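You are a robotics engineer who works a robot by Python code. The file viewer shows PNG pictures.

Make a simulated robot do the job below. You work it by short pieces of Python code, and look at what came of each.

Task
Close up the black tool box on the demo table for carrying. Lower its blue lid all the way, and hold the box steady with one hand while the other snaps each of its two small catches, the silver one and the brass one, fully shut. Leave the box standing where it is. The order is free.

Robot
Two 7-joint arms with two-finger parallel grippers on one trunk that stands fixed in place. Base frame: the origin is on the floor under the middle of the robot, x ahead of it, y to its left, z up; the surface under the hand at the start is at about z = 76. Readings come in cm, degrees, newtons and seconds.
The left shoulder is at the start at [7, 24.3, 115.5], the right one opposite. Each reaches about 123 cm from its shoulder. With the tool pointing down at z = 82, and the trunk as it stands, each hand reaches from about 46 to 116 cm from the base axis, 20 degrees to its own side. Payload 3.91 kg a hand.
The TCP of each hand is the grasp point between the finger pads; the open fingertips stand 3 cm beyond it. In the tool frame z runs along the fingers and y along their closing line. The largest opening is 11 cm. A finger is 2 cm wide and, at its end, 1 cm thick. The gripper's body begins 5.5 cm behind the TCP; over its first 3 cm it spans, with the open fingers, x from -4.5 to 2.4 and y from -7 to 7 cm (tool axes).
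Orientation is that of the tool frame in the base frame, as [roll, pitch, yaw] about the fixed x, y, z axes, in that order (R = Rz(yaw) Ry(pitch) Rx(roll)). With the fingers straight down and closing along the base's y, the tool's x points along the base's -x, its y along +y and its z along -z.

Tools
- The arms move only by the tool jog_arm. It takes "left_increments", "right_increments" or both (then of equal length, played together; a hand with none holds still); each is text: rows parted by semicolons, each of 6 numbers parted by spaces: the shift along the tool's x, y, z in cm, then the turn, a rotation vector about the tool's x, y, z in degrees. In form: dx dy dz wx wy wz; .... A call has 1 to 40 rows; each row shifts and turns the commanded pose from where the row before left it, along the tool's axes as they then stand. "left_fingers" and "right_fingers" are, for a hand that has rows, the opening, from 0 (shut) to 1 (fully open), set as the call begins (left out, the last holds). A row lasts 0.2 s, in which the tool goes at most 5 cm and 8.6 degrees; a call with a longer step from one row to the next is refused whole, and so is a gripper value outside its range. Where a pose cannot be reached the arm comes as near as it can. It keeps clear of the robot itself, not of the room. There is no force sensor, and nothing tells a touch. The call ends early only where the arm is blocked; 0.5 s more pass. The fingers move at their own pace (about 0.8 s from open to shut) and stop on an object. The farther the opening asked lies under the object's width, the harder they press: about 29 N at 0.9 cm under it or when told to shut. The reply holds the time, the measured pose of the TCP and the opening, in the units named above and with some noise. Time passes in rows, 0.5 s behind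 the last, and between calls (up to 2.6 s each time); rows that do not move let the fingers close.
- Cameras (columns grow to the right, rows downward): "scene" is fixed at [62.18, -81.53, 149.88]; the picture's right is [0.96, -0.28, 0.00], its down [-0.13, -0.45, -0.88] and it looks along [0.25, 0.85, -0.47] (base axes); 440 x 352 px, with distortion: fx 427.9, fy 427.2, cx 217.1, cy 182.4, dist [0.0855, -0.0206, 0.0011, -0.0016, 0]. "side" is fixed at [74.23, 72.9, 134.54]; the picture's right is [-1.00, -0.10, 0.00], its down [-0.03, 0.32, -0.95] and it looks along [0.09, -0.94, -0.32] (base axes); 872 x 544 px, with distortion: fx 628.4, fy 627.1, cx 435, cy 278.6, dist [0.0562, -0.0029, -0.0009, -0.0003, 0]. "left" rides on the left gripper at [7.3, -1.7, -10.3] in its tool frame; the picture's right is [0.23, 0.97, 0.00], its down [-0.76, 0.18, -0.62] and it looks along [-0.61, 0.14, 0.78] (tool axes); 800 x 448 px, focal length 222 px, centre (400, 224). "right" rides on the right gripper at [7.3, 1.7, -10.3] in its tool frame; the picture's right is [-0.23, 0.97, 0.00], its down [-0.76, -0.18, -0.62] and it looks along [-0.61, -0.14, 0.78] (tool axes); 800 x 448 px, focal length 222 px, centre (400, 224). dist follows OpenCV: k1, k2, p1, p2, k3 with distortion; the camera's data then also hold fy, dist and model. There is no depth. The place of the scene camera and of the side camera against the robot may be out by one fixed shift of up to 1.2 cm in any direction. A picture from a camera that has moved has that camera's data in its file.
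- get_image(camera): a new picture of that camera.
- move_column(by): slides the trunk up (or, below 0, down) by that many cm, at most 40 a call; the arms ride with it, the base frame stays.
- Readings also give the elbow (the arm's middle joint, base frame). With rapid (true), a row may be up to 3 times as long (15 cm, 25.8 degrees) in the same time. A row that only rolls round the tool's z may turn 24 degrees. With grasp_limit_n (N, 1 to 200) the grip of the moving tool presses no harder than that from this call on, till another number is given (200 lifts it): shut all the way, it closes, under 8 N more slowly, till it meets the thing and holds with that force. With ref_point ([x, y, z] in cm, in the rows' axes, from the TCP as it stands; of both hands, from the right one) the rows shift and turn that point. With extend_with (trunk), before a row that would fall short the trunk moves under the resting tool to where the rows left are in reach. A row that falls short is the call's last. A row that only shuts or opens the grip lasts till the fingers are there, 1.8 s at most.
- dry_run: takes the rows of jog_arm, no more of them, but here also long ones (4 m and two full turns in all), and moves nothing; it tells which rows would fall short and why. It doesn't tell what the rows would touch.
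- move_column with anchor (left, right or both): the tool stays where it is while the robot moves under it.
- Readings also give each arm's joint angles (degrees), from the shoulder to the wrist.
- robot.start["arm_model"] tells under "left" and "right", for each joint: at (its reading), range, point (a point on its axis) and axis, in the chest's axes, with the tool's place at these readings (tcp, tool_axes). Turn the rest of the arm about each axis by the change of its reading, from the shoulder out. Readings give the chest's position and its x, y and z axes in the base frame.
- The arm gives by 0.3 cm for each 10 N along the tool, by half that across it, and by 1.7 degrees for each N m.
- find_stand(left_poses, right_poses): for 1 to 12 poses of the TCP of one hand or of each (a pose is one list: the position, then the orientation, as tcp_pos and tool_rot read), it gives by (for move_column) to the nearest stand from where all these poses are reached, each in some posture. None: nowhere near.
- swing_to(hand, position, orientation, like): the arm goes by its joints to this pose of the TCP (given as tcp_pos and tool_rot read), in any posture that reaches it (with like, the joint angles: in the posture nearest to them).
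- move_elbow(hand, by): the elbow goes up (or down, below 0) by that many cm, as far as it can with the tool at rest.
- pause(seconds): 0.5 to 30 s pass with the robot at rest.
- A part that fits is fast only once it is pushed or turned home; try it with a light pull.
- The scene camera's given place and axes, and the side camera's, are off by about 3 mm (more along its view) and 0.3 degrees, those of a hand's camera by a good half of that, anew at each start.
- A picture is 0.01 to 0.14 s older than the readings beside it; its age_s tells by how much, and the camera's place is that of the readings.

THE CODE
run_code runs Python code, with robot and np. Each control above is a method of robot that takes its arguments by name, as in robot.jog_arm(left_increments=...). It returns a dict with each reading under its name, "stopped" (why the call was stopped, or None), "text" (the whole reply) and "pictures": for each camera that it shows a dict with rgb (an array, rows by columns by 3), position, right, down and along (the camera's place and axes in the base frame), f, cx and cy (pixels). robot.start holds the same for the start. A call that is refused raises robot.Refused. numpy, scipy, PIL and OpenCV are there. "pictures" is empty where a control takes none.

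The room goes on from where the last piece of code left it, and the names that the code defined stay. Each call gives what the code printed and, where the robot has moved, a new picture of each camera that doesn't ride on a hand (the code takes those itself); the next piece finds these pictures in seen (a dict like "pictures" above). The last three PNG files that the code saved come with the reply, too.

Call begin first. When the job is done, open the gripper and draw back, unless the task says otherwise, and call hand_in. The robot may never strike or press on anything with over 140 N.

Request:
begin()

```text
The code runs in /workdir/runs/start0.
clock: 0.0
left_tcp_pos: [75.45, 19.57, 126.94]
left_tool_rot: [180.0, -0.1, -180.0]
left_gripper_width: 10.99
left_joint angles: [100.5, 41.0, -70.0, 97.8, 102.1, -115.0, 60.8]
left_elbow: [49.01, 56.94, 124.5]
right_tcp_pos: [71.19, -36.96, 128.85]
right_tool_rot: [179.9, -0.1, 179.9]
right_gripper_width: 11.0
right_joint angles: [107.5, 57.2, -76.2, 100.8, -74.5, 115.4, -131.7]
right_elbow: [37.51, -67.58, 125.85]
trunk travel left (down, up): [-60.0, 34.0]
chest position: [1.13, -0.19, 115.36]
chest axes: [[1.0, -0.0002, -0.0097], [0.0002, 1.0, 0.0011], [0.0097, -0.0011, 1.0]]
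at 0 s; pictures: scene, side
```

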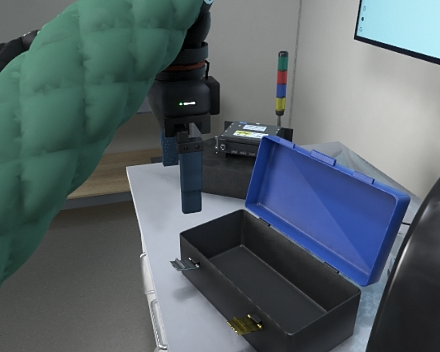

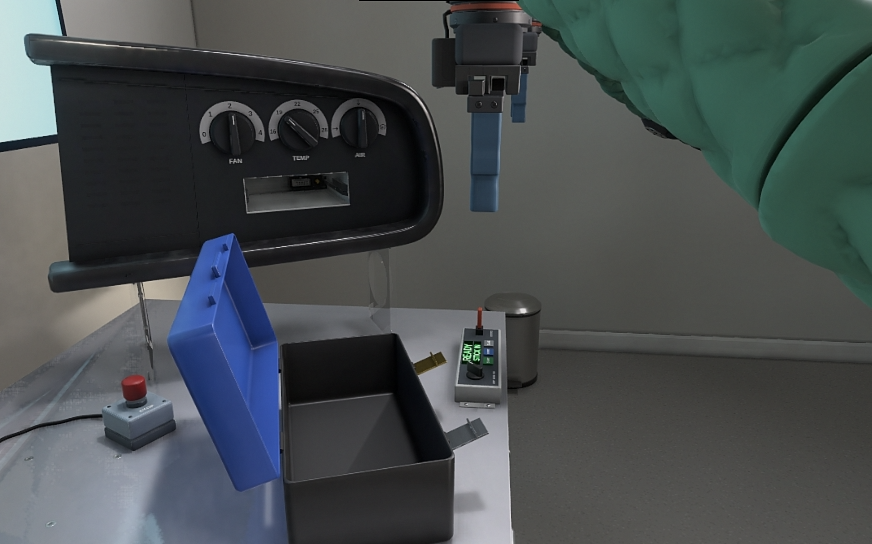

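```python
import numpy as np, cv2
from PIL import Image
print(robot.start.keys())
for k,v in robot.start.items():
    if k not in ('pictures','text'): print(k, v)
P={}
for c in ['scene','side','left','right']:
    r=robot.get_image(camera=c)
    p=r['pictures'][c]; P[c]=p
    print(c,{k:v for k,v in p.items() if k!='rgb'})
Image.fromarray(P['left']['rgb']).save('l.png')
Image.fromarray(P['right']['rgb']).save('r.png')
Image.fromarray(P['scene']['rgb']).resize((1320,1056),Image.BICUBIC).save('s.png')
```

```text
dict_keys(['stopped', 'text', 'clock', 'left_tcp_pos', 'left_tool_rot', 'left_gripper_width', 'left_joint angles', 'left_elbow', 'right_tcp_pos', 'right_tool_rot', 'right_gripper_width', 'right_joint angles', 'right_elbow', 'trunk travel left (down, up)', 'chest position', 'chest axes', 'pictures', 'arm_model'])
stopped None
clock 0.0
left_tcp_pos [75.45, 19.57, 126.94]
left_tool_rot [180.0, -0.1, -180.0]
left_gripper_width 10.99
left_joint angles [100.5, 41.0, -70.0, 97.8, 102.1, -115.0, 60.8]
left_elbow [49.01, 56.94, 124.5]
right_tcp_pos [71.19, -36.96, 128.85]
right_tool_rot [179.9, -0.1, 179.9]
right_gripper_width 11.0
right_joint angles [107.5, 57.2, -76.2, 100.8, -74.5, 115.4, -131.7]
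right_elbow [37.51, -67.58, 125.85]
trunk travel left (down, up) [-60.0, 34.0]
chest position [1.13, -0.19, 115.36]
chest axes [[1.0, -0.0002, -0.0097], [0.0002, 1.0, 0.0011], [0.0097, -0.0011, 1.0]]
arm_model {'left': {'at': [100.53, 41.03, -69.99, 97.78, 102.11, -115.0, 60.79], 'range': [[-66.0, 170.0], [-23.0, 147.0], [-147.0, 147.0], [2.0, 144.0], [-164.0, 164.0], [-115.0, 115.0], [-172.0, 172.0]], 'point': [[5.88, 15.72, 0.11], [5.88, 24.38, 0.11], [17.9, 35.03, 2.45], [47.92, 57.26, 9.6], [57.86, 46.69, 17.24], [72.6, 19.84, 31.89], [72.7, 19.84, 26.39]], 'axis': [[0.0, -1.0, 0.0011], [-0.1922, 0.0011, 0.9814], [-0.7403, -0.6566, -0.1442], [0.401, -0.2591, -0.8787], [-0.4343, 0.7908, -0.4313], [-0.8728, -0.4879, -0.0157], [-0.0184, 0.0008, 0.9998]], 'slides': [False, False, False, False, False, False, False], 'tcp': [72.95, 19.83, 12.89], 'tool_axes': [[-0.9998, 0.0001, -0.0184], [0.0002, 1.0, -0.0008], [0.0184, -0.0008, -0.9998]]}, 'right': {'at': [107.46, 57.22, -76.23, 100.79, -74.46, 115.37, -131.73], 'range': [[-66.0, 170.0], [-23.0, 147.0], [-147.0, 147.0], [2.0, 144.0], [-164.0, 164.0], [-115.0, 115.0], [-172.0, 172.0]], 'point': [[5.88, -15.46, 0.15], [5.88, -24.12, 0.16], [14.24, -37.76, 2.89], [36.34, -67.62, 11.04], [48.2, -59.55, 18.99], [68.37, -36.65, 33.87], [68.47, -36.66, 28.37]], 'axis': [[0.0, -1.0, 0.0011], [0.3093, -0.0011, -0.951], [0.5149, -0.8405, 0.1684], [-0.4907, -0.1279, 0.8619], [0.5941, 0.6745, 0.4383], [-0.7456, 0.6663, -0.0146], [0.0182, -0.0016, -0.9998]], 'slides': [False, False, False, False, False, False, False], 'tcp': [68.71, -36.68, 14.87], 'tool_axes': [[-0.9998, 0.001, -0.0182], [0.001, 1.0, -0.0015], [0.0182, -0.0016, -0.9998]]}}
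scene {'position': array([ 62.18, -81.53, 149.88]), 'right': array([ 0.9607, -0.2777,  0.    ]), 'down': array([-0.1296, -0.4486, -0.8843]), 'along': array([ 0.2455,  0.8495, -0.4669]), 'f': 427.9, 'cx': 217.1, 'cy': 182.4, 'fy': 427.2, 'dist': array([ 0.0855, -0.0206,  0.0011, -0.0016,  0.    ]), 'model': 'radial', 'age_s': 0.07}
side {'position': array([ 74.23,  72.9 , 134.54]), 'right': array([-0.9954, -0.0957,  0.    ]), 'down': array([-0.0306,  0.3182, -0.9475]), 'along': array([ 0.0907, -0.9432, -0.3197]), 'f': 628.4, 'cx': 435.0, 'cy': 278.6, 'fy': 627.1, 'dist': array([ 0.0562, -0.0029, -0.0009, -0.0003,  0.    ]), 'model': 'radial', 'age_s': 0.086}
left {'position': array([ 68.14,  17.87, 137.15]), 'right': array([-0.2276,  0.9737,  0.0011]), 'down': array([0.7627, 0.1776, 0.622 ]), 'along': array([ 0.6054,  0.1423, -0.7831]), 'f': 222.5, 'cx': 400.0, 'cy': 224.0, 'age_s': 0.033}
right {'position': array([ 63.99, -35.21, 139.31]), 'right': array([2.287e-01, 9.735e-01, 7.000e-04]), 'down': array([ 0.7619, -0.1794,  0.6224]), 'along': array([ 0.6061, -0.1418, -0.7827]), 'f': 222.5, 'cx': 400.0, 'cy': 224.0, 'age_s': 0.046}
at 0 s; pictures: l.png, r.png, s.png
```

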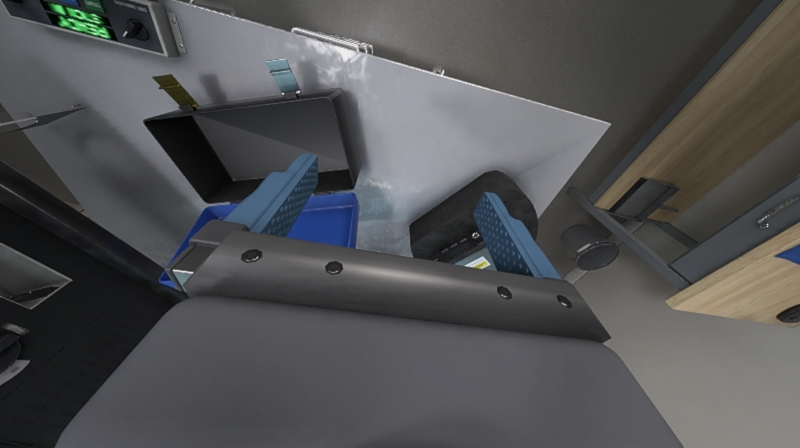

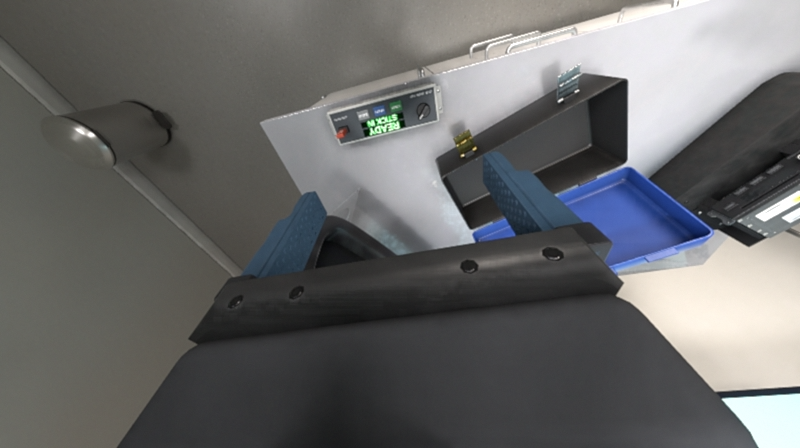

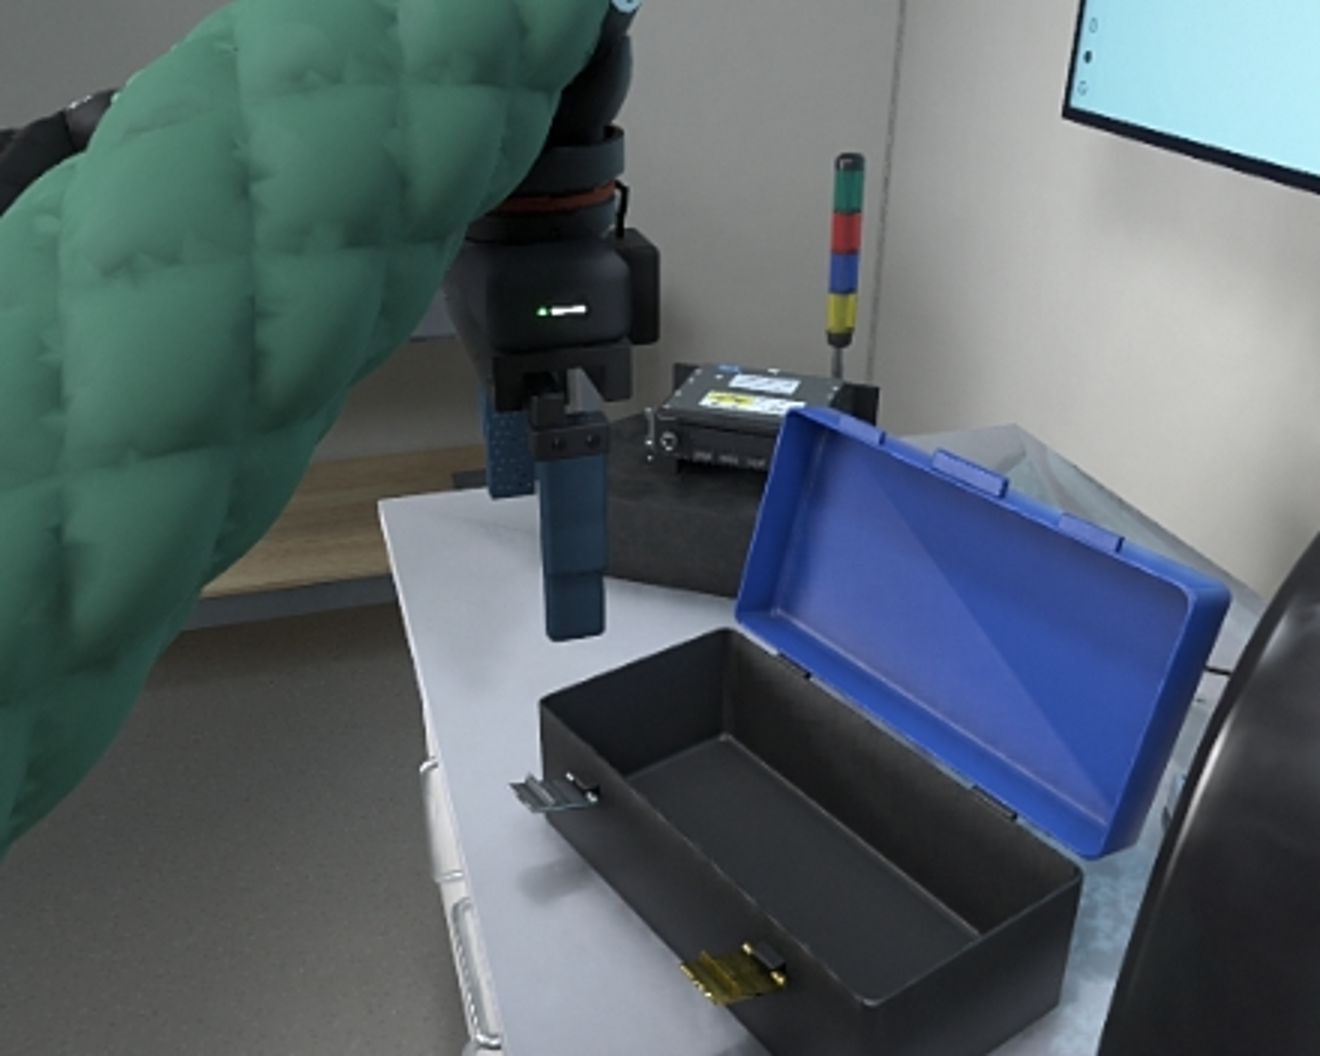

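```python
from scipy.spatial.transform import Rotation as Rot
def ray(p,u,v):
    if 'dist' in p:
        K=np.array([[p['f'],0,p['cx']],[0,p['fy'],p['cy']],[0,0,1]])
        x,y=cv2.undistortPoints(np.array([[[u,v]]],float),K,np.array(p['dist'],float))[0,0]
    else:
        x,y=(u-p['cx'])/p['f'],(v-p['cy'])/p['f']
    d=np.array(p['along'])+x*np.array(p['right'])+y*np.array(p['down'])
    return np.array(p['position'],float),d/np.linalg.norm(d)
def proj(p,X):
    X=np.atleast_2d(np.array(X,float))-p['position']
    c=np.stack([X@p['right'],X@p['down'],X@p['along']],1)
    if 'dist' in p:
        K=np.array([[p['f'],0,p['cx']],[0,p['fy'],p['cy']],[0,0,1]])
        return cv2.projectPoints(c,np.zeros(3),np.zeros(3),K,np.array(p['dist'],float))[0][:,0]
    return np.stack([p['cx']+p['f']*c[:,0]/c[:,2],p['cy']+p['f']*c[:,1]/c[:,2]],1)
def tri(obs):
    A=np.zeros((3,3));b=np.zeros(3);R=[]
    for p,u,v in obs:
        o,d=ray(p,u,v);M=np.eye(3)-np.outer(d,d);A+=M;b+=M@o;R.append((o,M))
    X=np.linalg.solve(A,b)
    return X.round(2),[round(float(np.linalg.norm(M@(X-o))),2) for o,M in R]
def onz(p,u,v,z):
    o,d=ray(p,u,v);return (o+d*(z-o[2])/d[2]).round(2)
def zoom(p,box,s,name,gamma=1.0,grid=True,pts=None):
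    im=p['rgb'][box[1]:box[3],box[0]:box[2]].astype(float)/255
    im=(255*im**gamma).astype(np.uint8)
    im=cv2.resize(im,None,fx=s,fy=s,interpolation=cv2.INTER_CUBIC)
    if grid:
        st=20 if s<8 else 10
        for u in range((box[0]//st+1)*st,box[2],st):
            x=int((u-box[0]+.5)*s);cv2.line(im,(x,0),(x,8),(255,255,0),1);cv2.putText(im,str(u),(x-12,20),0,0.38,(255,255,0),1)
        for v in range((box[1]//st+1)*st,box[3],st):
            y=int((v-box[1]+.5)*s);cv2.line(im,(0,y),(8,y),(255,255,0),1);cv2.putText(im,str(v),(10,y+4),0,0.38,(255,255,0),1)
    if pts is not None:
        for q in proj(p,pts):
            cv2.circle(im,(int((q[0]-box[0]+.5)*s),int((q[1]-box[1]+.5)*s)),3,(255,0,0),-1)
    Image.fromarray(im).save(name)
zoom(P['side'],(150,220,520,544),3,'a.png',0.7)
zoom(P['left'],(120,30,400,300),4,'b.png',0.7)
zoom(P['right'],(420,40,740,290),4,'c.png',0.7)
```

```text
at 0 s; pictures: a.png, b.png, c.png
```

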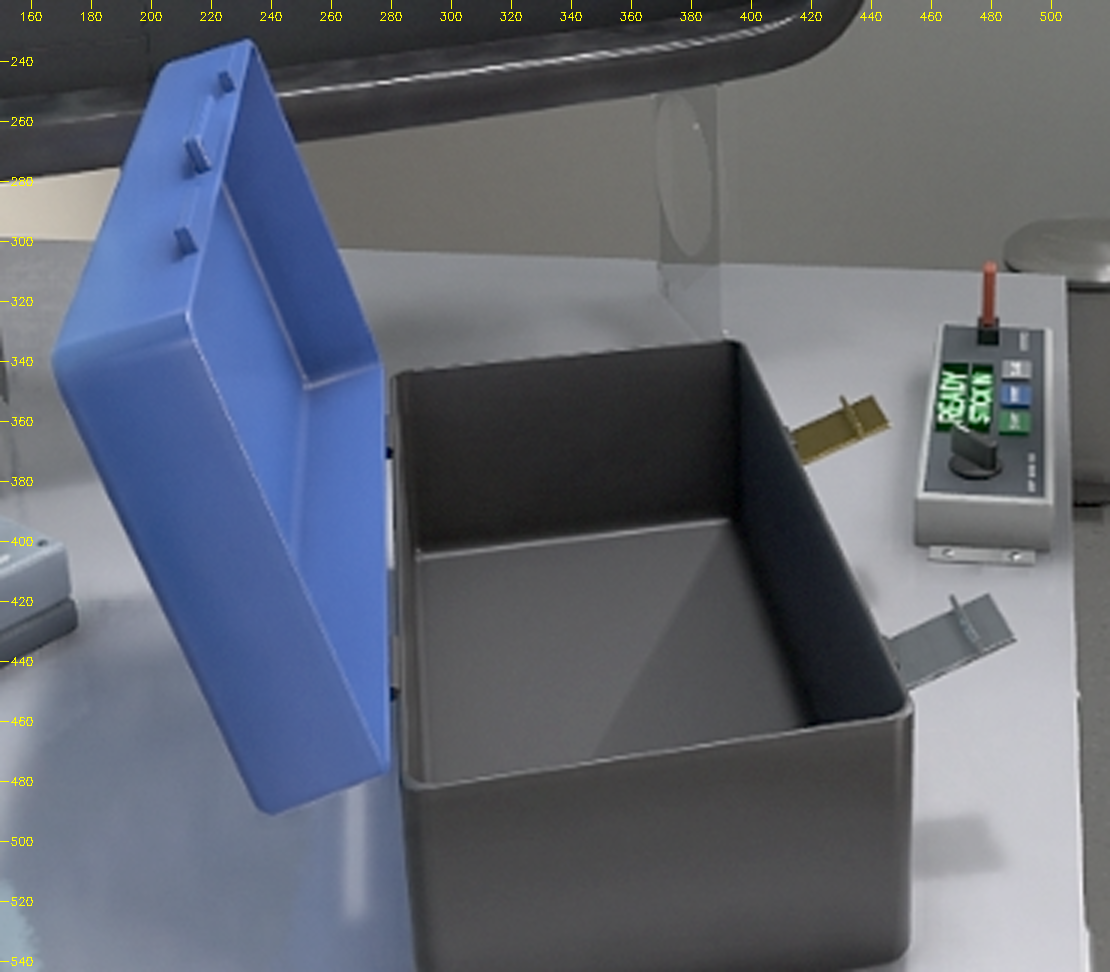

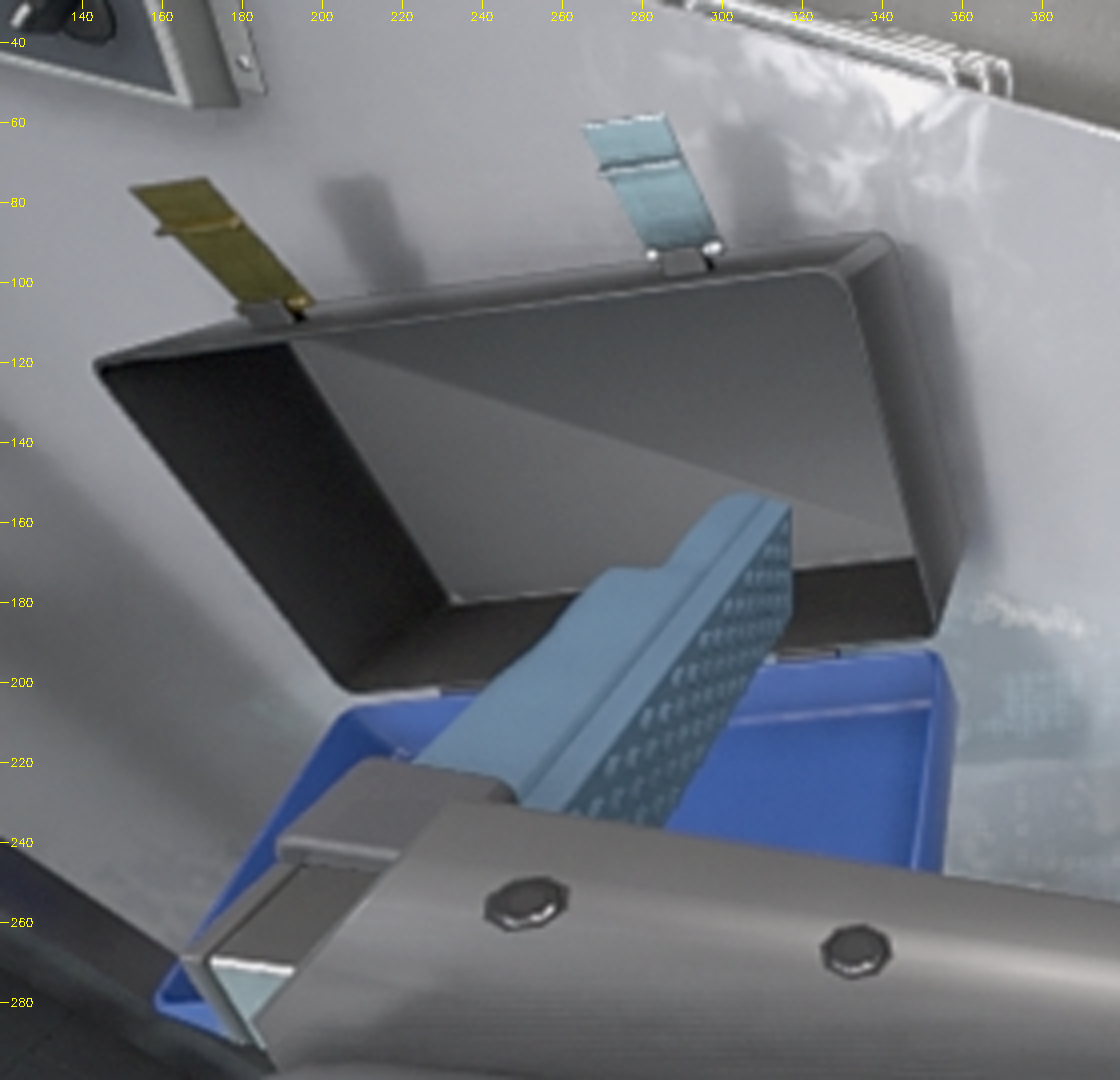

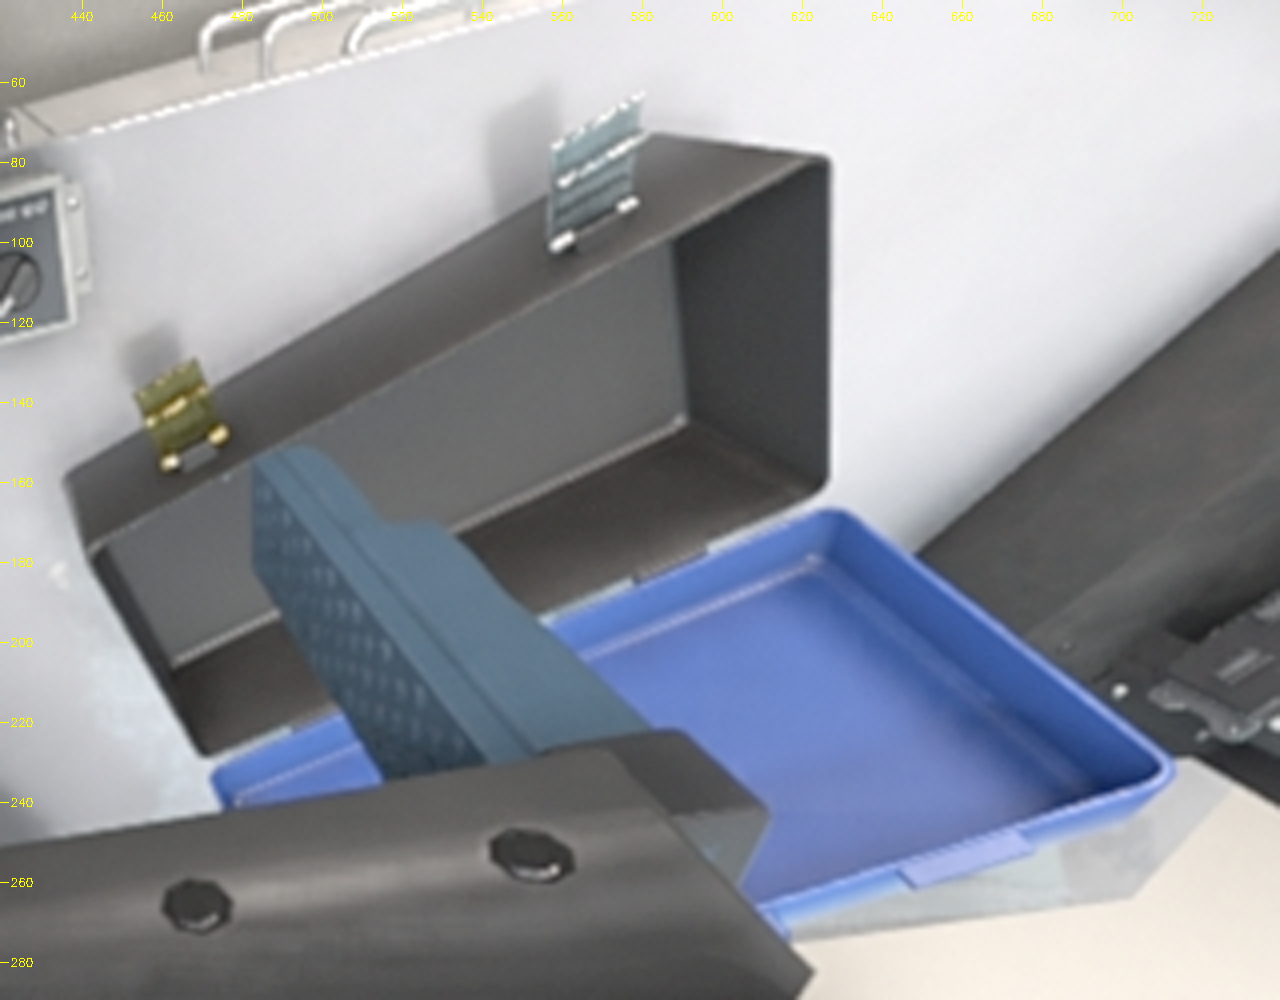

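```python
S,D,L,R=P['scene'],P['side'],P['left'],P['right']
T={}
T['FL']=[(S,180,233),(D,453.7,455.7),(L,331,96.5),(R,627.1,78.6)]
T['FR']=[(S,289,334.7),(D,396.3,333),(L,142.6,121.1),(R,441.6,177.1)]
T['BL']=[(S,243,209),(D,284,481.3),(L,353.8,188.4),(R,627.1,160.9)]
T['BR']=[(S,360.7,289),(D,280.7,344.3),(L,206.3,203.1),(R,470.1,228.9)]
T['lidFL']=[(S,262.5,135.5),(D,212,323.5),(R,713,231.5)]
T['lidFR']=[(S,399,195),(D,233,233),(L,158,280)]
T['lidFRtop']=[(S,410,197),(D,203.5,242)]
T['lidBL']=[(S,245,204),(D,279,476),(R,628,166),(L,353.5,192)]
T['silver tipL']=[(S,170,261),(D,488,432.5),(L,285.3,57.8),(R,580,63)]
T['silver tipR']=[(S,177,269.5),(D,479,417.5),(L,265,61),(R,557.5,76)]
T['brass tipL']=[(S,227,321),(D,446,362),(L,171,74),(R,468.5,129.3)]
T['brass tipR']=[(S,239,335),(D,440,351.5),(L,152,76.5),(R,453,137.5)]
T['silver pivL']=[(L,297.7,91.3),(R,576.5,90.7),(S,190,258.5)]
T['silver pivR']=[(L,282.5,93.2),(R,560,100),(S,197.5,265.5)]
T['brass pivL']=[(L,193.7,105),(R,474,148),(S,249,316)]
T['FLbottom']=[(D,452,540),(L,340,87.5),(R,582,72.5)]
T['table corner R']=[(D,505,311.5),(R,260,122)]
T['table corner L']=[(S,126.5,166),(L,611,124)]
for k,o in T.items(): print(k,*tri(o))
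```

```text
FL [78.29  6.38 88.68] [0.34, 0.27, 0.36, 0.38]
FR [ 91.11 -30.64  88.58] [0.56, 0.24, 0.45, 0.24]
BL [97.22 12.92 88.6 ] [0.33, 0.4, 0.13, 0.29]
BR [110.13 -23.98  88.6 ] [0.49, 0.33, 0.3, 0.62]
lidFL [102.67  14.63 108.81] [0.46, 0.5, 0.46]
lidFR [115.7  -21.73 108.92] [0.08, 0.22, 0.29]
lidFRtop [119.9  -20.36 107.53] [0.43, 0.43]
lidBL [97.84 13.04 89.58] [0.5, 0.19, 0.55, 0.13]
silver tipL [74.11 -2.06 87.08] [0.33, 0.13, 0.24, 0.25]
silver tipR [75.32 -5.7  87.13] [0.62, 0.22, 0.35, 0.39]
brass tipL [ 81.51 -23.2   86.99] [0.44, 0.14, 0.29, 0.32]
brass tipR [ 82.71 -26.87  86.99] [0.45, 0.35, 0.35, 0.2]
silver pivL [79.27 -0.58 85.56] [0.28, 0.29, 0.45]
silver pivR [80.35 -3.59 85.54] [0.25, 0.28, 0.41]
brass pivL [ 86.67 -21.77  85.53] [0.36, 0.32, 0.5]
FLbottom [78.51  5.74 75.81] [0.06, 0.12, 0.08]
table corner R [ 70.73 -74.87  76.28] [0.08, 0.08]
table corner L [70.5  73.43 77.34] [0.28, 0.28]
at 0 s; pictures: none, as the robot has not moved
```

```python
ang=np.radians(19.2)
ex=np.array([np.cos(ang),np.sin(ang),0]);ey=np.array([-np.sin(ang),np.cos(ang),0]);ez=np.array([0,0,1.])
RB=np.stack([ex,ey,ez],1);O=np.array([84.7,-12.13,0])
def B(x,y,z): return O+RB@np.array([x,y,z],float)
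def toB(X): return (RB.T@(np.array(X,float)-O)).round(2)
for k,o in T.items(): print(k,toB(tri(o)[0]))
print('stand near',onz(D,389,333,76),onz(R,358,190,76),onz(L,88,106,76))
print('stand far',onz(D,152,380,76))
print('estop',onz(D,132,450,76),onz(D,175,428,76),onz(D,105,435,76))
print('ctrl',onz(D,455,402,76),onz(D,500,402,76))
print('black base',onz(L,411,222,76),onz(L,495,171,76),onz(S,202,192,76),onz(S,245,199,76))
print('dash', tri([(D,443,180),(R,330,216)]))
zoom(R,(220,150,460,300),4,'a.png',0.6)
zoom(L,(0,60,240,448),3,'b.png',0.6)
zoom(D,(0,0,560,400),2,'c.png',0.6)
```

```text
FL [3.000e-02 1.959e+01 8.868e+01]
FR [-3.000e-02 -1.959e+01  8.858e+01]
BL [20.06 19.54 88.6 ]
BR [ 20.12 -19.55  88.6 ]
lidFL [ 25.77  19.36 108.81]
lidFR [ 26.12 -19.26 108.92]
lidFRtop [ 30.54 -19.35 107.53]
lidBL [20.69 19.45 89.58]
silver tipL [-6.69 12.99 87.08]
silver tipR [-6.74  9.16 87.13]
brass tipL [-6.65 -9.41 86.99]
brass tipR [ -6.73 -13.27  86.99]
silver pivL [-1.33 12.69 85.56]
silver pivR [-1.3   9.5  85.54]
brass pivL [-1.31 -9.75 85.53]
FLbottom [3.000e-02 1.891e+01 7.581e+01]
table corner R [-33.83 -54.66  76.28]
table corner L [14.73 85.47 77.34]
stand near [ 97.66 -59.46  76.  ] [ 96.19 -56.71  76.  ] [ 96.67 -54.4   76.  ]
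stand far [139.89 -32.66  76.  ]
estop [130.72  -9.81  76.  ] [127.1 -16.5  76. ] [137.49 -13.59  76.  ]
ctrl [ 80.37 -29.37  76.  ] [ 72.14 -30.18  76.  ]
black base [113.68  32.51  76.  ] [89.59 51.75 76.  ] [93.86 47.36 76.  ] [106.85  38.44  76.  ]
dash (array([ 83.04, -50.56, 112.35]), [1.76, 1.76])
at 0 s; pictures: a.png, b.png, c.png
```

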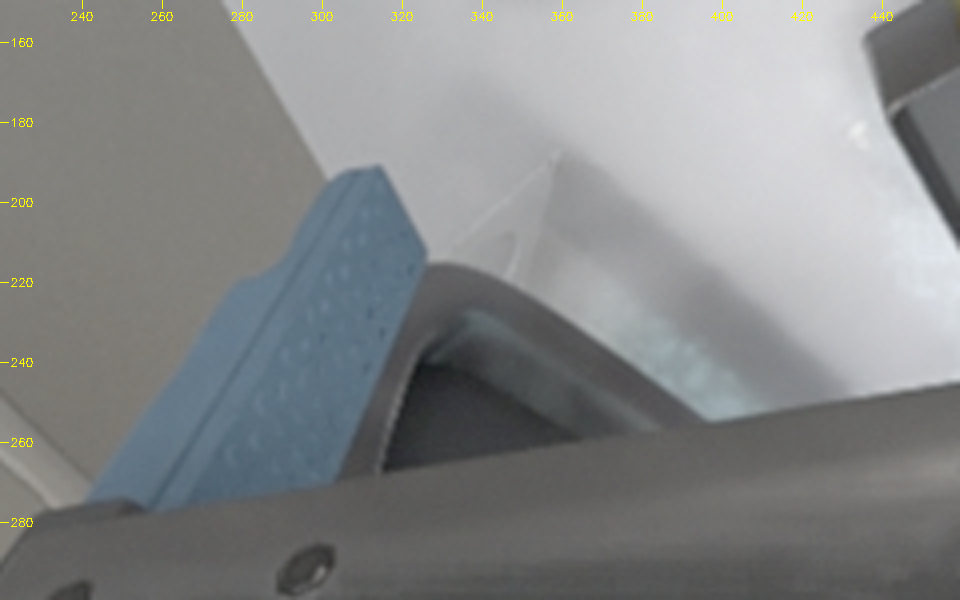

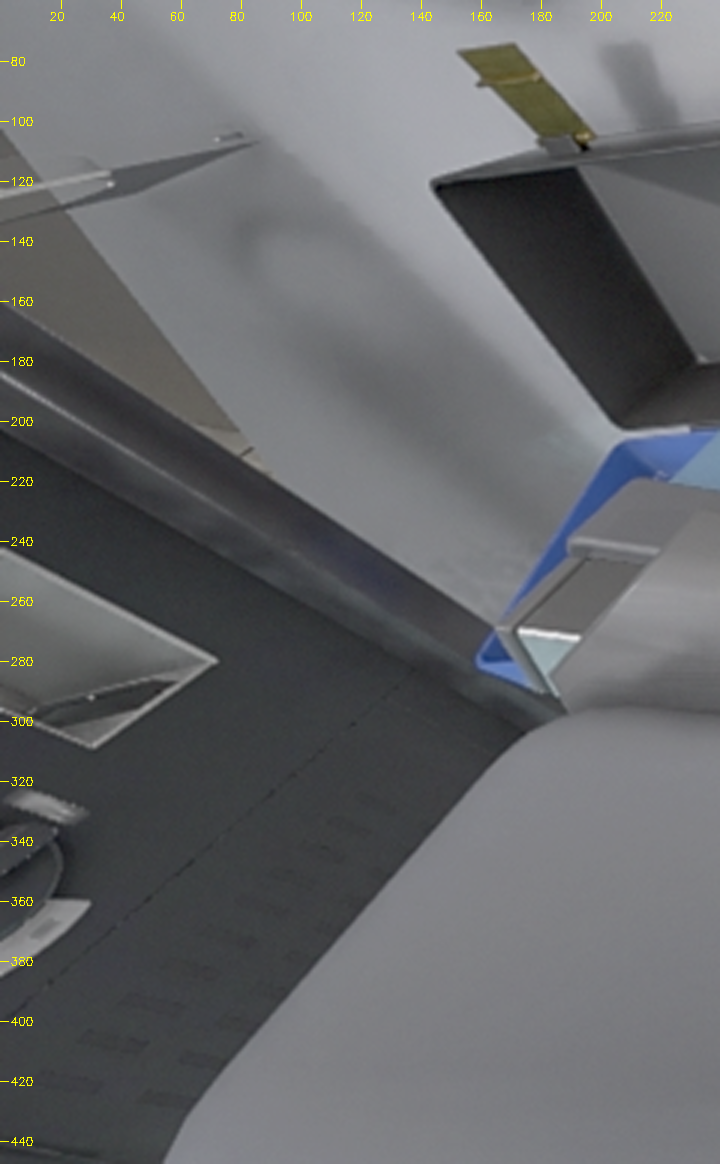

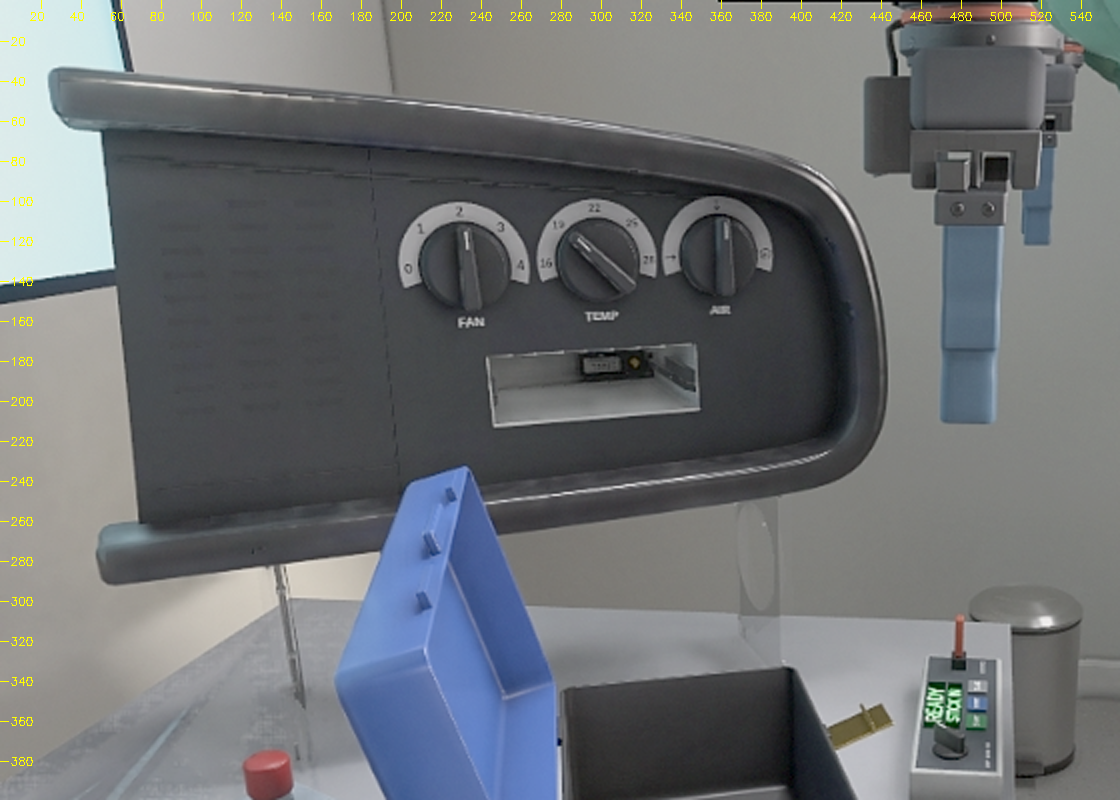

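```python
np.set_printoptions(suppress=True,precision=2,linewidth=150)
def E(rpy): return Rot.from_euler('xyz',rpy,degrees=True).as_matrix()
def rpy(Rm): return Rot.from_matrix(Rm).as_euler('xyz',degrees=True)
def rv(axis,deg): return Rot.from_rotvec(np.array(axis,float)/np.linalg.norm(axis)*np.radians(deg)).as_matrix()
last=robot.start
CMD={h:(np.array(last[h+'_tcp_pos']),E(last[h+'_tool_rot'])) for h in ('left','right')}
def meas(h): return np.array(last[h+'_tcp_pos']),E(last[h+'_tool_rot'])
def interp(a,b,vs=3.,ws=6.,n=None):
    w=Rot.from_matrix(a[1].T@b[1]).as_rotvec()
    if n is None: n=max(1,int(np.ceil(max(np.linalg.norm(b[0]-a[0])/vs,np.degrees(np.linalg.norm(w))/ws))))
    return [(a[0]+(b[0]-a[0])*i/n,a[1]@Rot.from_rotvec(w*i/n).as_matrix()) for i in range(1,n+1)]
def rows(start,poses):
    out=[];p,Rm=start
    for q,Q in poses:
        d=Rm.T@(q-p);w=np.degrees(Rot.from_matrix(Rm.T@Q).as_rotvec())
        out.append(' '.join('%.4f'%x for x in [*d,*w]));p,Rm=q,Q
    return '; '.join(out)
def report(h):
    p,Rm=meas(h);c,C=CMD[h]
    print(h,'t',last['clock'],'tcp',p,'inB',toB(p),'err(B)',RB.T@(p-c),'rot err',np.degrees(Rot.from_matrix(RB.T@Rm@C.T@RB).as_rotvec()),'w',last[h+'_gripper_width'],'\n   q',last[h+'_joint angles'],'elbow',last[h+'_elbow'],'chest z',last['chest position'][2],'stopped',last['stopped'])
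def play(h,poses,f=None,quiet=False,**kw):
    global last
    for i in range(0,len(poses),40):
        ch=poses[i:i+40]
        a={h+'_increments':rows(CMD[h],ch)}
        if f is not None: a[h+'_fingers']=f
        last=robot.jog_arm(**a,**kw)
        CMD[h]=ch[-1]
        if last['stopped']:
            print(last['text']);report(h);CMD[h]=meas(h);return False
    if not quiet: report(h)
    return True
def go(h,p,Rm=None,f=None,vs=3.,ws=6.,**kw):
    if Rm is None: Rm=CMD[h][1]
    return play(h,interp(CMD[h],(np.array(p,float),Rm),vs,ws),f,**kw)
def dry(h,poses,start=None):
    r=robot.dry_run(**{h+'_increments':rows(start or CMD[h],poses)});print(r['text']);return r
def pic(c):
    return robot.get_image(camera=c)['pictures'][c]
def save(p,name,s=1.5,g=0.8):
    zoom(p,(0,0,p['rgb'].shape[1],p['rgb'].shape[0]),s,name,g,grid=False)
RD=RB@np.diag([-1,1,-1.])   # tool down, box aligned
def tilt(a): return rv(ey,-a)@RD   # fingers tilted towards +ex by a
print(tilt(40)[:,2])
tgt=(B(10,0,120),tilt(45))
dry('left',interp(CMD['left'],tgt))
```

```text
[ 0.61  0.21 -0.77]
every row is in reach
at 0 s; pictures: scene, side
```

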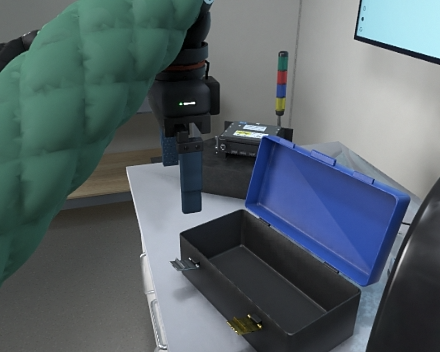

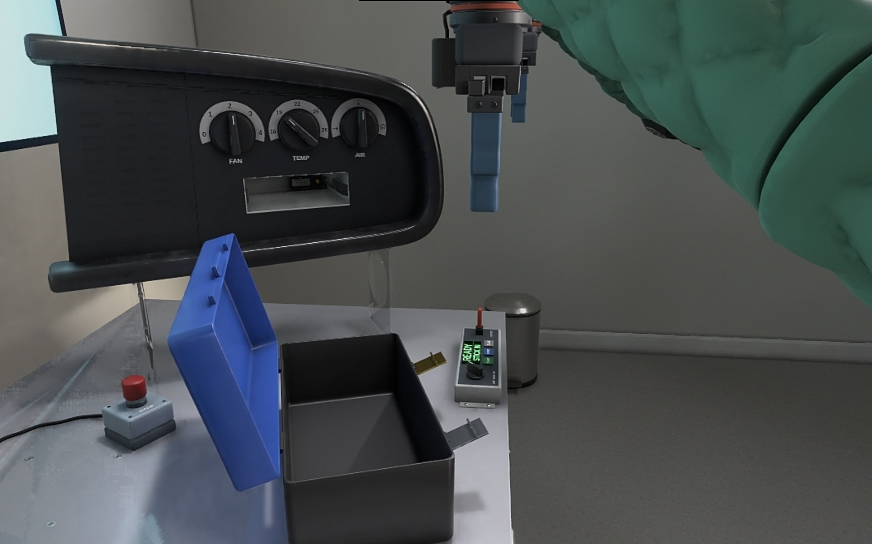

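```python
go('left',B(14,5,118),tilt(35))
L1=pic('left');save(L1,'a.png')
D1=pic('side');S1=pic('scene')
```

```text
left t 3.5 tcp [ 96.23  -2.75 118.01] inB [ 13.97   5.07 118.01] err(B) [-0.03  0.07  0.01] rot err [-0.  -0.2 -0.2] w 10.99 
   q [104.6, 16.7, -91.3, 78.5, 67.9, -89.2, 79.9] elbow [58.26, 36.16, 129.06] chest z 115.53 stopped None
at 3 s; pictures: scene, side, a.png
```

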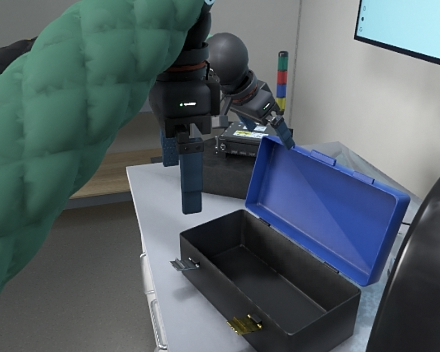

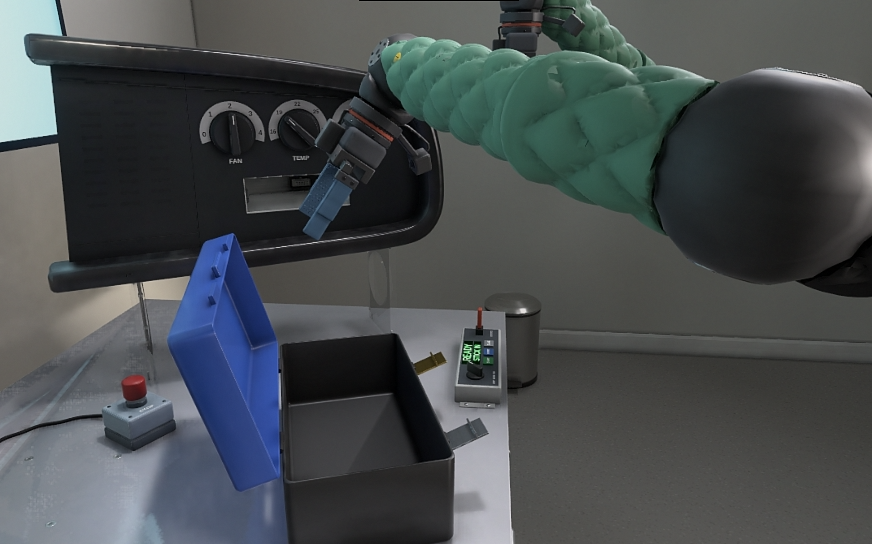

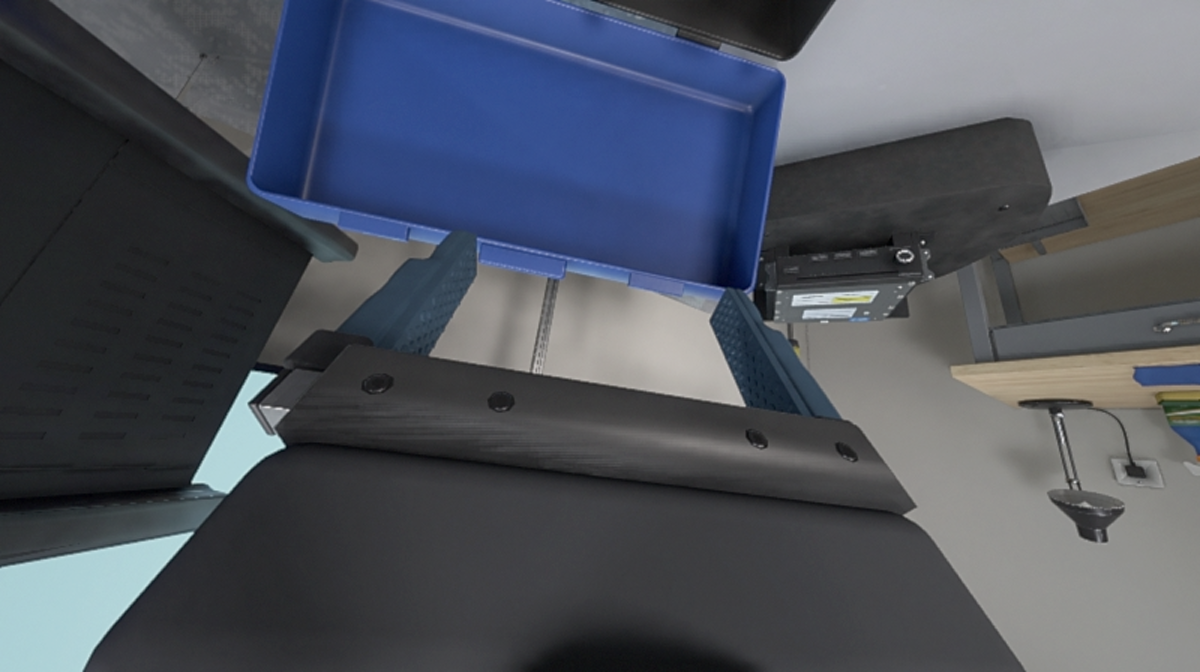

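```python
zoom(L1,(150,0,540,220),3,'a.png',0.7)
zoom(D1,(160,225,260,345),9,'b.png',0.7)
zoom(S1,(250,125,420,215),7,'c.png',0.8)
```

```text
at 3 s; pictures: a.png, b.png, c.png
```

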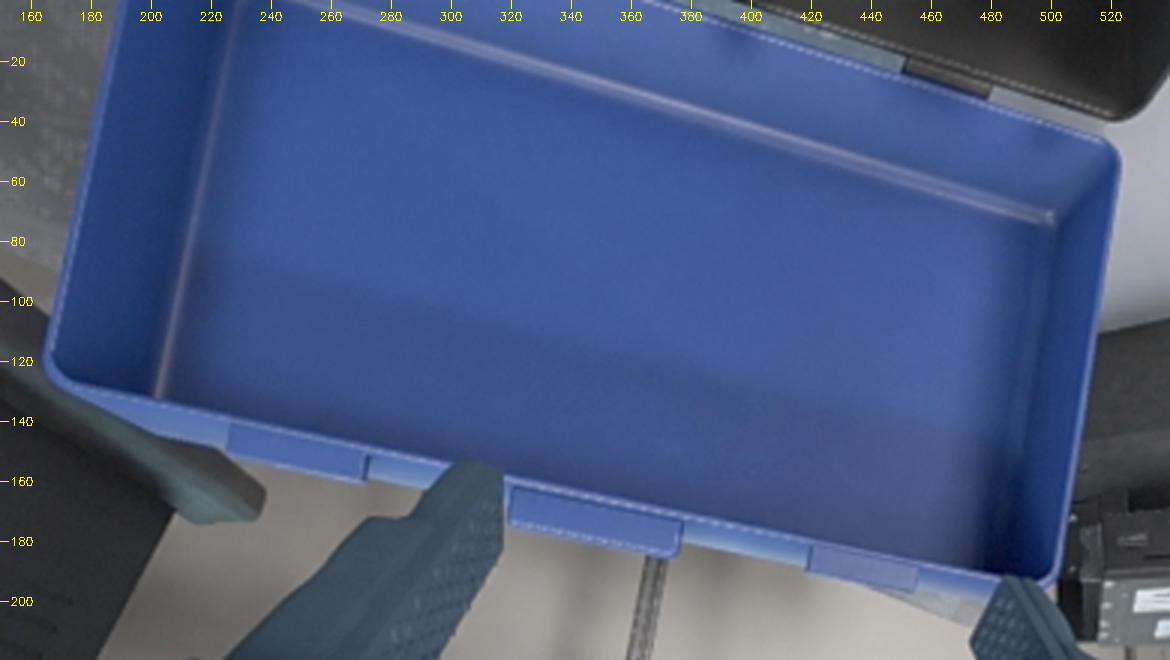

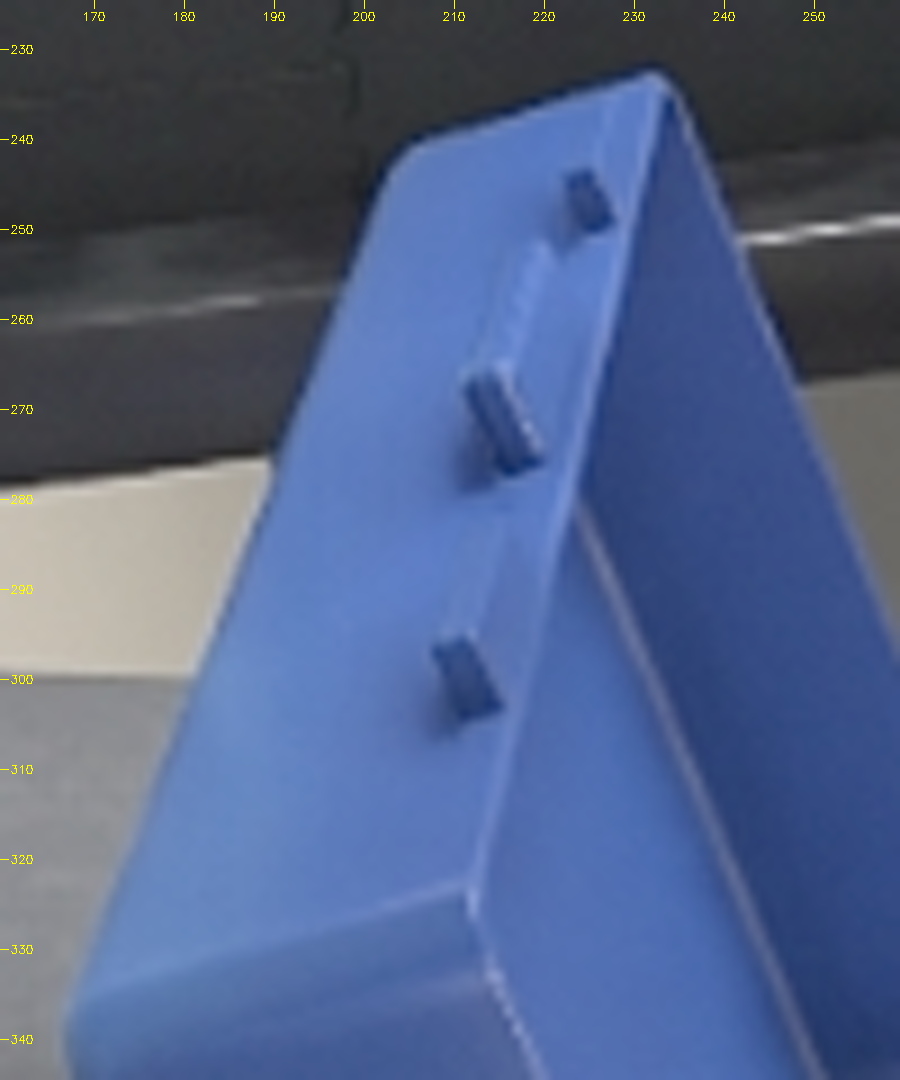

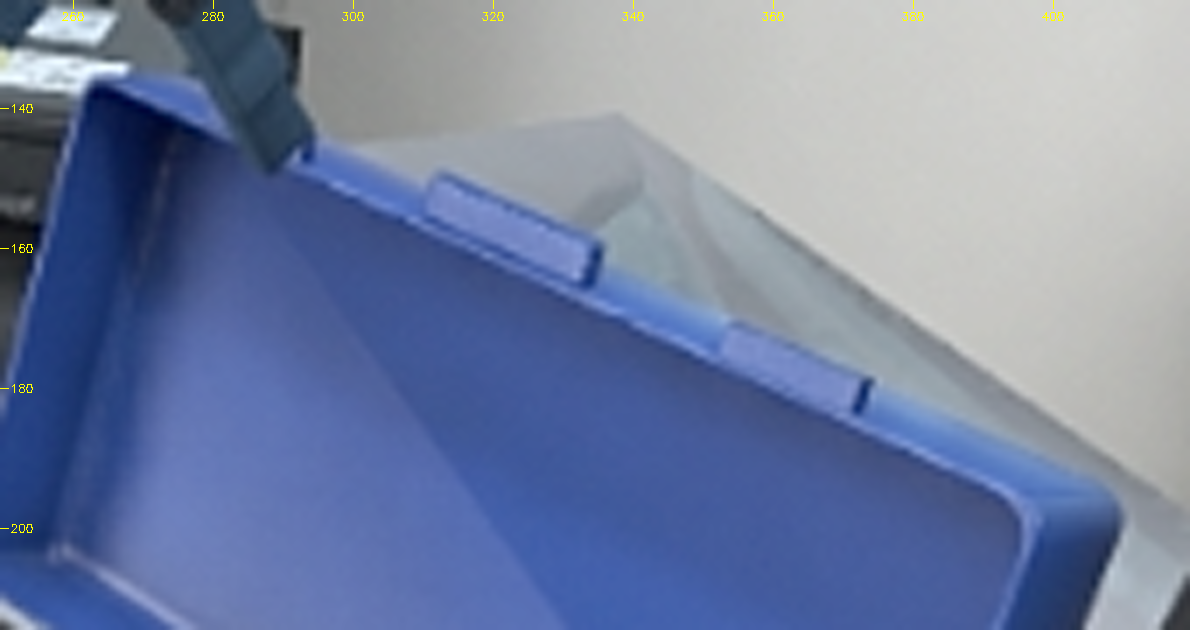

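```python
from scipy.optimize import least_squares
T['tab tipL']=[(L1,376.3,184.5),(D,215.3,265),(S,312.2,150)]
T['tab baseL']=[(L1,377,173),(D,219.7,275.8),(S,310,155.5)]
T['tab tipR']=[(L1,319,174),(S,334,159.7),(D,220,251.5)]
T['tab baseR']=[(L1,320,162),(S,332.5,165)]
T['keepL tipL']=[(L1,454.5,196.7),(D,211.7,295.3),(R,677.5,252)]
T['keepL baseL']=[(L1,455.3,188.5),(D,215.5,303.3),(R,674,247.5)]
T['keepR tipR']=[(L1,224.7,148.5),(S,373,178.5)]
T['keepR baseR']=[(L1,226,140),(S,371,183.3)]
T['hingeL L']=[(L1,479.5,31),(D,281,451),(R,596,177)]
T['lidFL']=[(S,262.5,136.5),(D,212,323.5),(R,712,231.5),(L1,501,192.5)]
T['lidFR']=[(S,397.5,195),(D,233.5,233),(L,158,280),(L1,167,125)]
def camname(p):
    if p['f']>600: return 'side'
    if p['f']>400: return 'scene'
    return p.get('name')
for p in (L,L1): p['name']='left'
R['name']='right'
names=['scene','side','left','right']
def corr(p,c):
    q=dict(p);A=np.stack([p['right'],p['down'],p['along']],1)
    q['position']=p['position']+A@c[:3]
    A2=A@Rot.from_rotvec(np.radians(c[3:])).as_matrix()
    q['right'],q['down'],q['along']=A2.T
    return q
def BA(T):
    keys=list(T);X0=np.array([tri(T[k])[0] for k in keys])
    def res(x):
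        C=x[:24].reshape(4,6);X=x[24:].reshape(-1,3);r=[]
        for i,k in enumerate(keys):
            for p,u,v in T[k]:
                r+=list((proj(corr(p,C[names.index(camname(p))]),X[i])[0]-[u,v])/0.8)
        r+=list((C/np.array([[.7]*3+[.3]*3]*2+[[.15]*3+[.18]*3]*2)).ravel())
        return np.array(r)
    s=least_squares(res,np.r_[np.zeros(24),X0.ravel()],loss='soft_l1')
    return s.x[:24].reshape(4,6),dict(zip(keys,s.x[24:].reshape(-1,3))),s
CC,XX,s=BA(T)
print(CC,np.sqrt(np.mean(s.fun**2)))
for k in XX: print(k,XX[k],toB(XX[k]))
```

```text
[[ 0.64  0.07  0.07  0.01 -0.08 -0.11]
 [ 0.02  0.34  0.16 -0.01 -0.03 -0.04]
 [-0.    0.01 -0.21  0.03  0.07  0.02]
 [ 0.08  0.   -0.05 -0.07  0.24 -0.05]] 0.6631209805942313
FL [78.36  6.42 88.63] [ 0.11 19.6  88.63]
FR [ 91.28 -30.59  88.4 ] [  0.15 -19.6   88.4 ]
BL [97.39 13.12 88.58] [20.29 19.67 88.58]
BR [110.31 -23.79  88.53] [ 20.35 -19.44  88.53]
lidFL [102.87  14.9  108.47] [ 26.05  19.55 108.47]
lidFR [115.8 -21.8 108.7] [ 26.19 -19.36 108.7 ]
lidFRtop [120.19 -20.46 107.36] [ 30.78 -19.54 107.36]
lidBL [97.99 13.14 89.33] [20.87 19.5  89.33]
silver tipL [74.2  -1.94 86.94] [-6.56 13.08 86.94]
silver tipR [75.49 -5.6  86.96] [-6.55  9.19 86.96]
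brass tipL [ 81.66 -23.13  86.83] [-6.49 -9.39 86.83]
brass tipR [ 82.89 -26.82  86.82] [ -6.54 -13.28  86.82]
silver pivL [79.41 -0.52 85.55] [-1.18 12.71 85.55]
silver pivR [80.48 -3.53 85.53] [-1.15  9.5  85.53]
brass pivL [ 86.87 -21.72  85.49] [-1.11 -9.77 85.49]
FLbottom [78.44  6.02 75.79] [ 0.06 19.2  75.79]
table corner R [ 70.89 -74.76  75.97] [-33.63 -54.6   75.97]
table corner L [70.63 74.15 76.84] [15.08 86.1  76.84]
tab tipL [108.99   0.02 110.29] [ 26.94   3.48 110.29]
tab baseL [108.68  -0.19 108.88] [ 26.57   3.38 108.88]
tab tipR [111.16  -6.35 110.3 ] [ 26.89  -3.25 110.3 ]
tab baseR [110.76  -6.62 109.11] [ 26.43  -3.36 109.11]
keepL tipL [105.38   9.35 109.87] [ 26.59  13.49 109.87]
keepL baseL [105.09   9.28 108.92] [ 26.3   13.51 108.92]
keepR tipR [114.25 -16.14 109.84] [ 26.59 -13.5  109.84]
keepR baseR [113.93 -16.23 108.94] [ 26.25 -13.49 108.94]
hingeL L [100.06   7.2   88.57] [20.86 13.2  88.57]
at 3 s; pictures: none, as the robot has not moved
```

```python
go('left',[70,25,124],tilt(10))
HX,HZ=20.65,88.55
def un(th):
    t=np.radians(th);u=-np.cos(t)*ex+np.sin(t)*ez;n=np.sin(t)*ex+np.cos(t)*ez
    return u,n
def lidpt(th,uu,nn,y=0.05):
    u,n=un(th);return B(HX,y,HZ)+uu*u+nn*n
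def toolR(thtool,sgn):
    u,n=un(thtool);z=-u;y=sgn*n;return np.stack([np.cross(y,z),y,z],1)
def cage(th,delta,gap,ut,nt,sgn,y=0.05):
    # far finger's inner tip corner at lid coords (ut,nt)
    u2,n2=un(th-delta)
    tip=lidpt(th,ut,nt,y)-n2*gap/2
    return (tip+3*u2,toolR(th-delta,sgn))
for sgn in (1,-1):
    print('sgn',sgn,'tool x',toolR(80,sgn)[:,0])
    pre=(B(15,0,122),toolR(70,sgn))
    path=interp(CMD['right'],pre,10,25)
    path+=[cage(105,25,3,25,2,sgn),cage(105,25,3,21.5,2,sgn)]
    path+=[cage(th,th-80,3,21.5,1.3,sgn) for th in (100,90,80)]
    path+=[cage(th,0,.5,21.5,.95,sgn) for th in range(70,-1,-10)]
    print(len(path));r=dry('right',path)
print(r.keys())
```

```text
left t 7.1 tcp [ 69.82  25.03 124.1 ] inB [ -1.83  39.99 124.1 ] err(B) [-0.16  0.09  0.1 ] rot err [ 0.39 -0.2  -0.03] w 10.99 
   q [108.7, 52.1, -81.5, 111.5, 99.0, -105.3, 79.3] elbow [41.25, 64.8, 127.64] chest z 115.23 stopped None
sgn 1 tool x [-0.33  0.94 -0.  ]
18
right hand would fall short: row 17, 18 (row 17: joint 5 at its end (1 is at the shoulder); short by 3.9 cm and 9.0 degrees; another posture of the arm reaches the last pose; with extend_with the robot looks for a place from which the rows are in reach)
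sgn -1 tool x [ 0.33 -0.94  0.  ]
18
right hand would fall short: row 2, 3, 4, 5, 6, 7, 8, 9, 10, 11, 12, 13, 14, 15, 16, 17, 18 (row 2: joint 7 at its end (1 is at the shoulder); short by 0.7 cm and 2.0 degrees; another posture of the arm reaches the last pose; with extend_with the robot looks for a place from which the rows are in reach)
dict_keys(['stopped', 'text', 'right hand would fall short', 'pictures'])
at 7 s; pictures: scene, side
```

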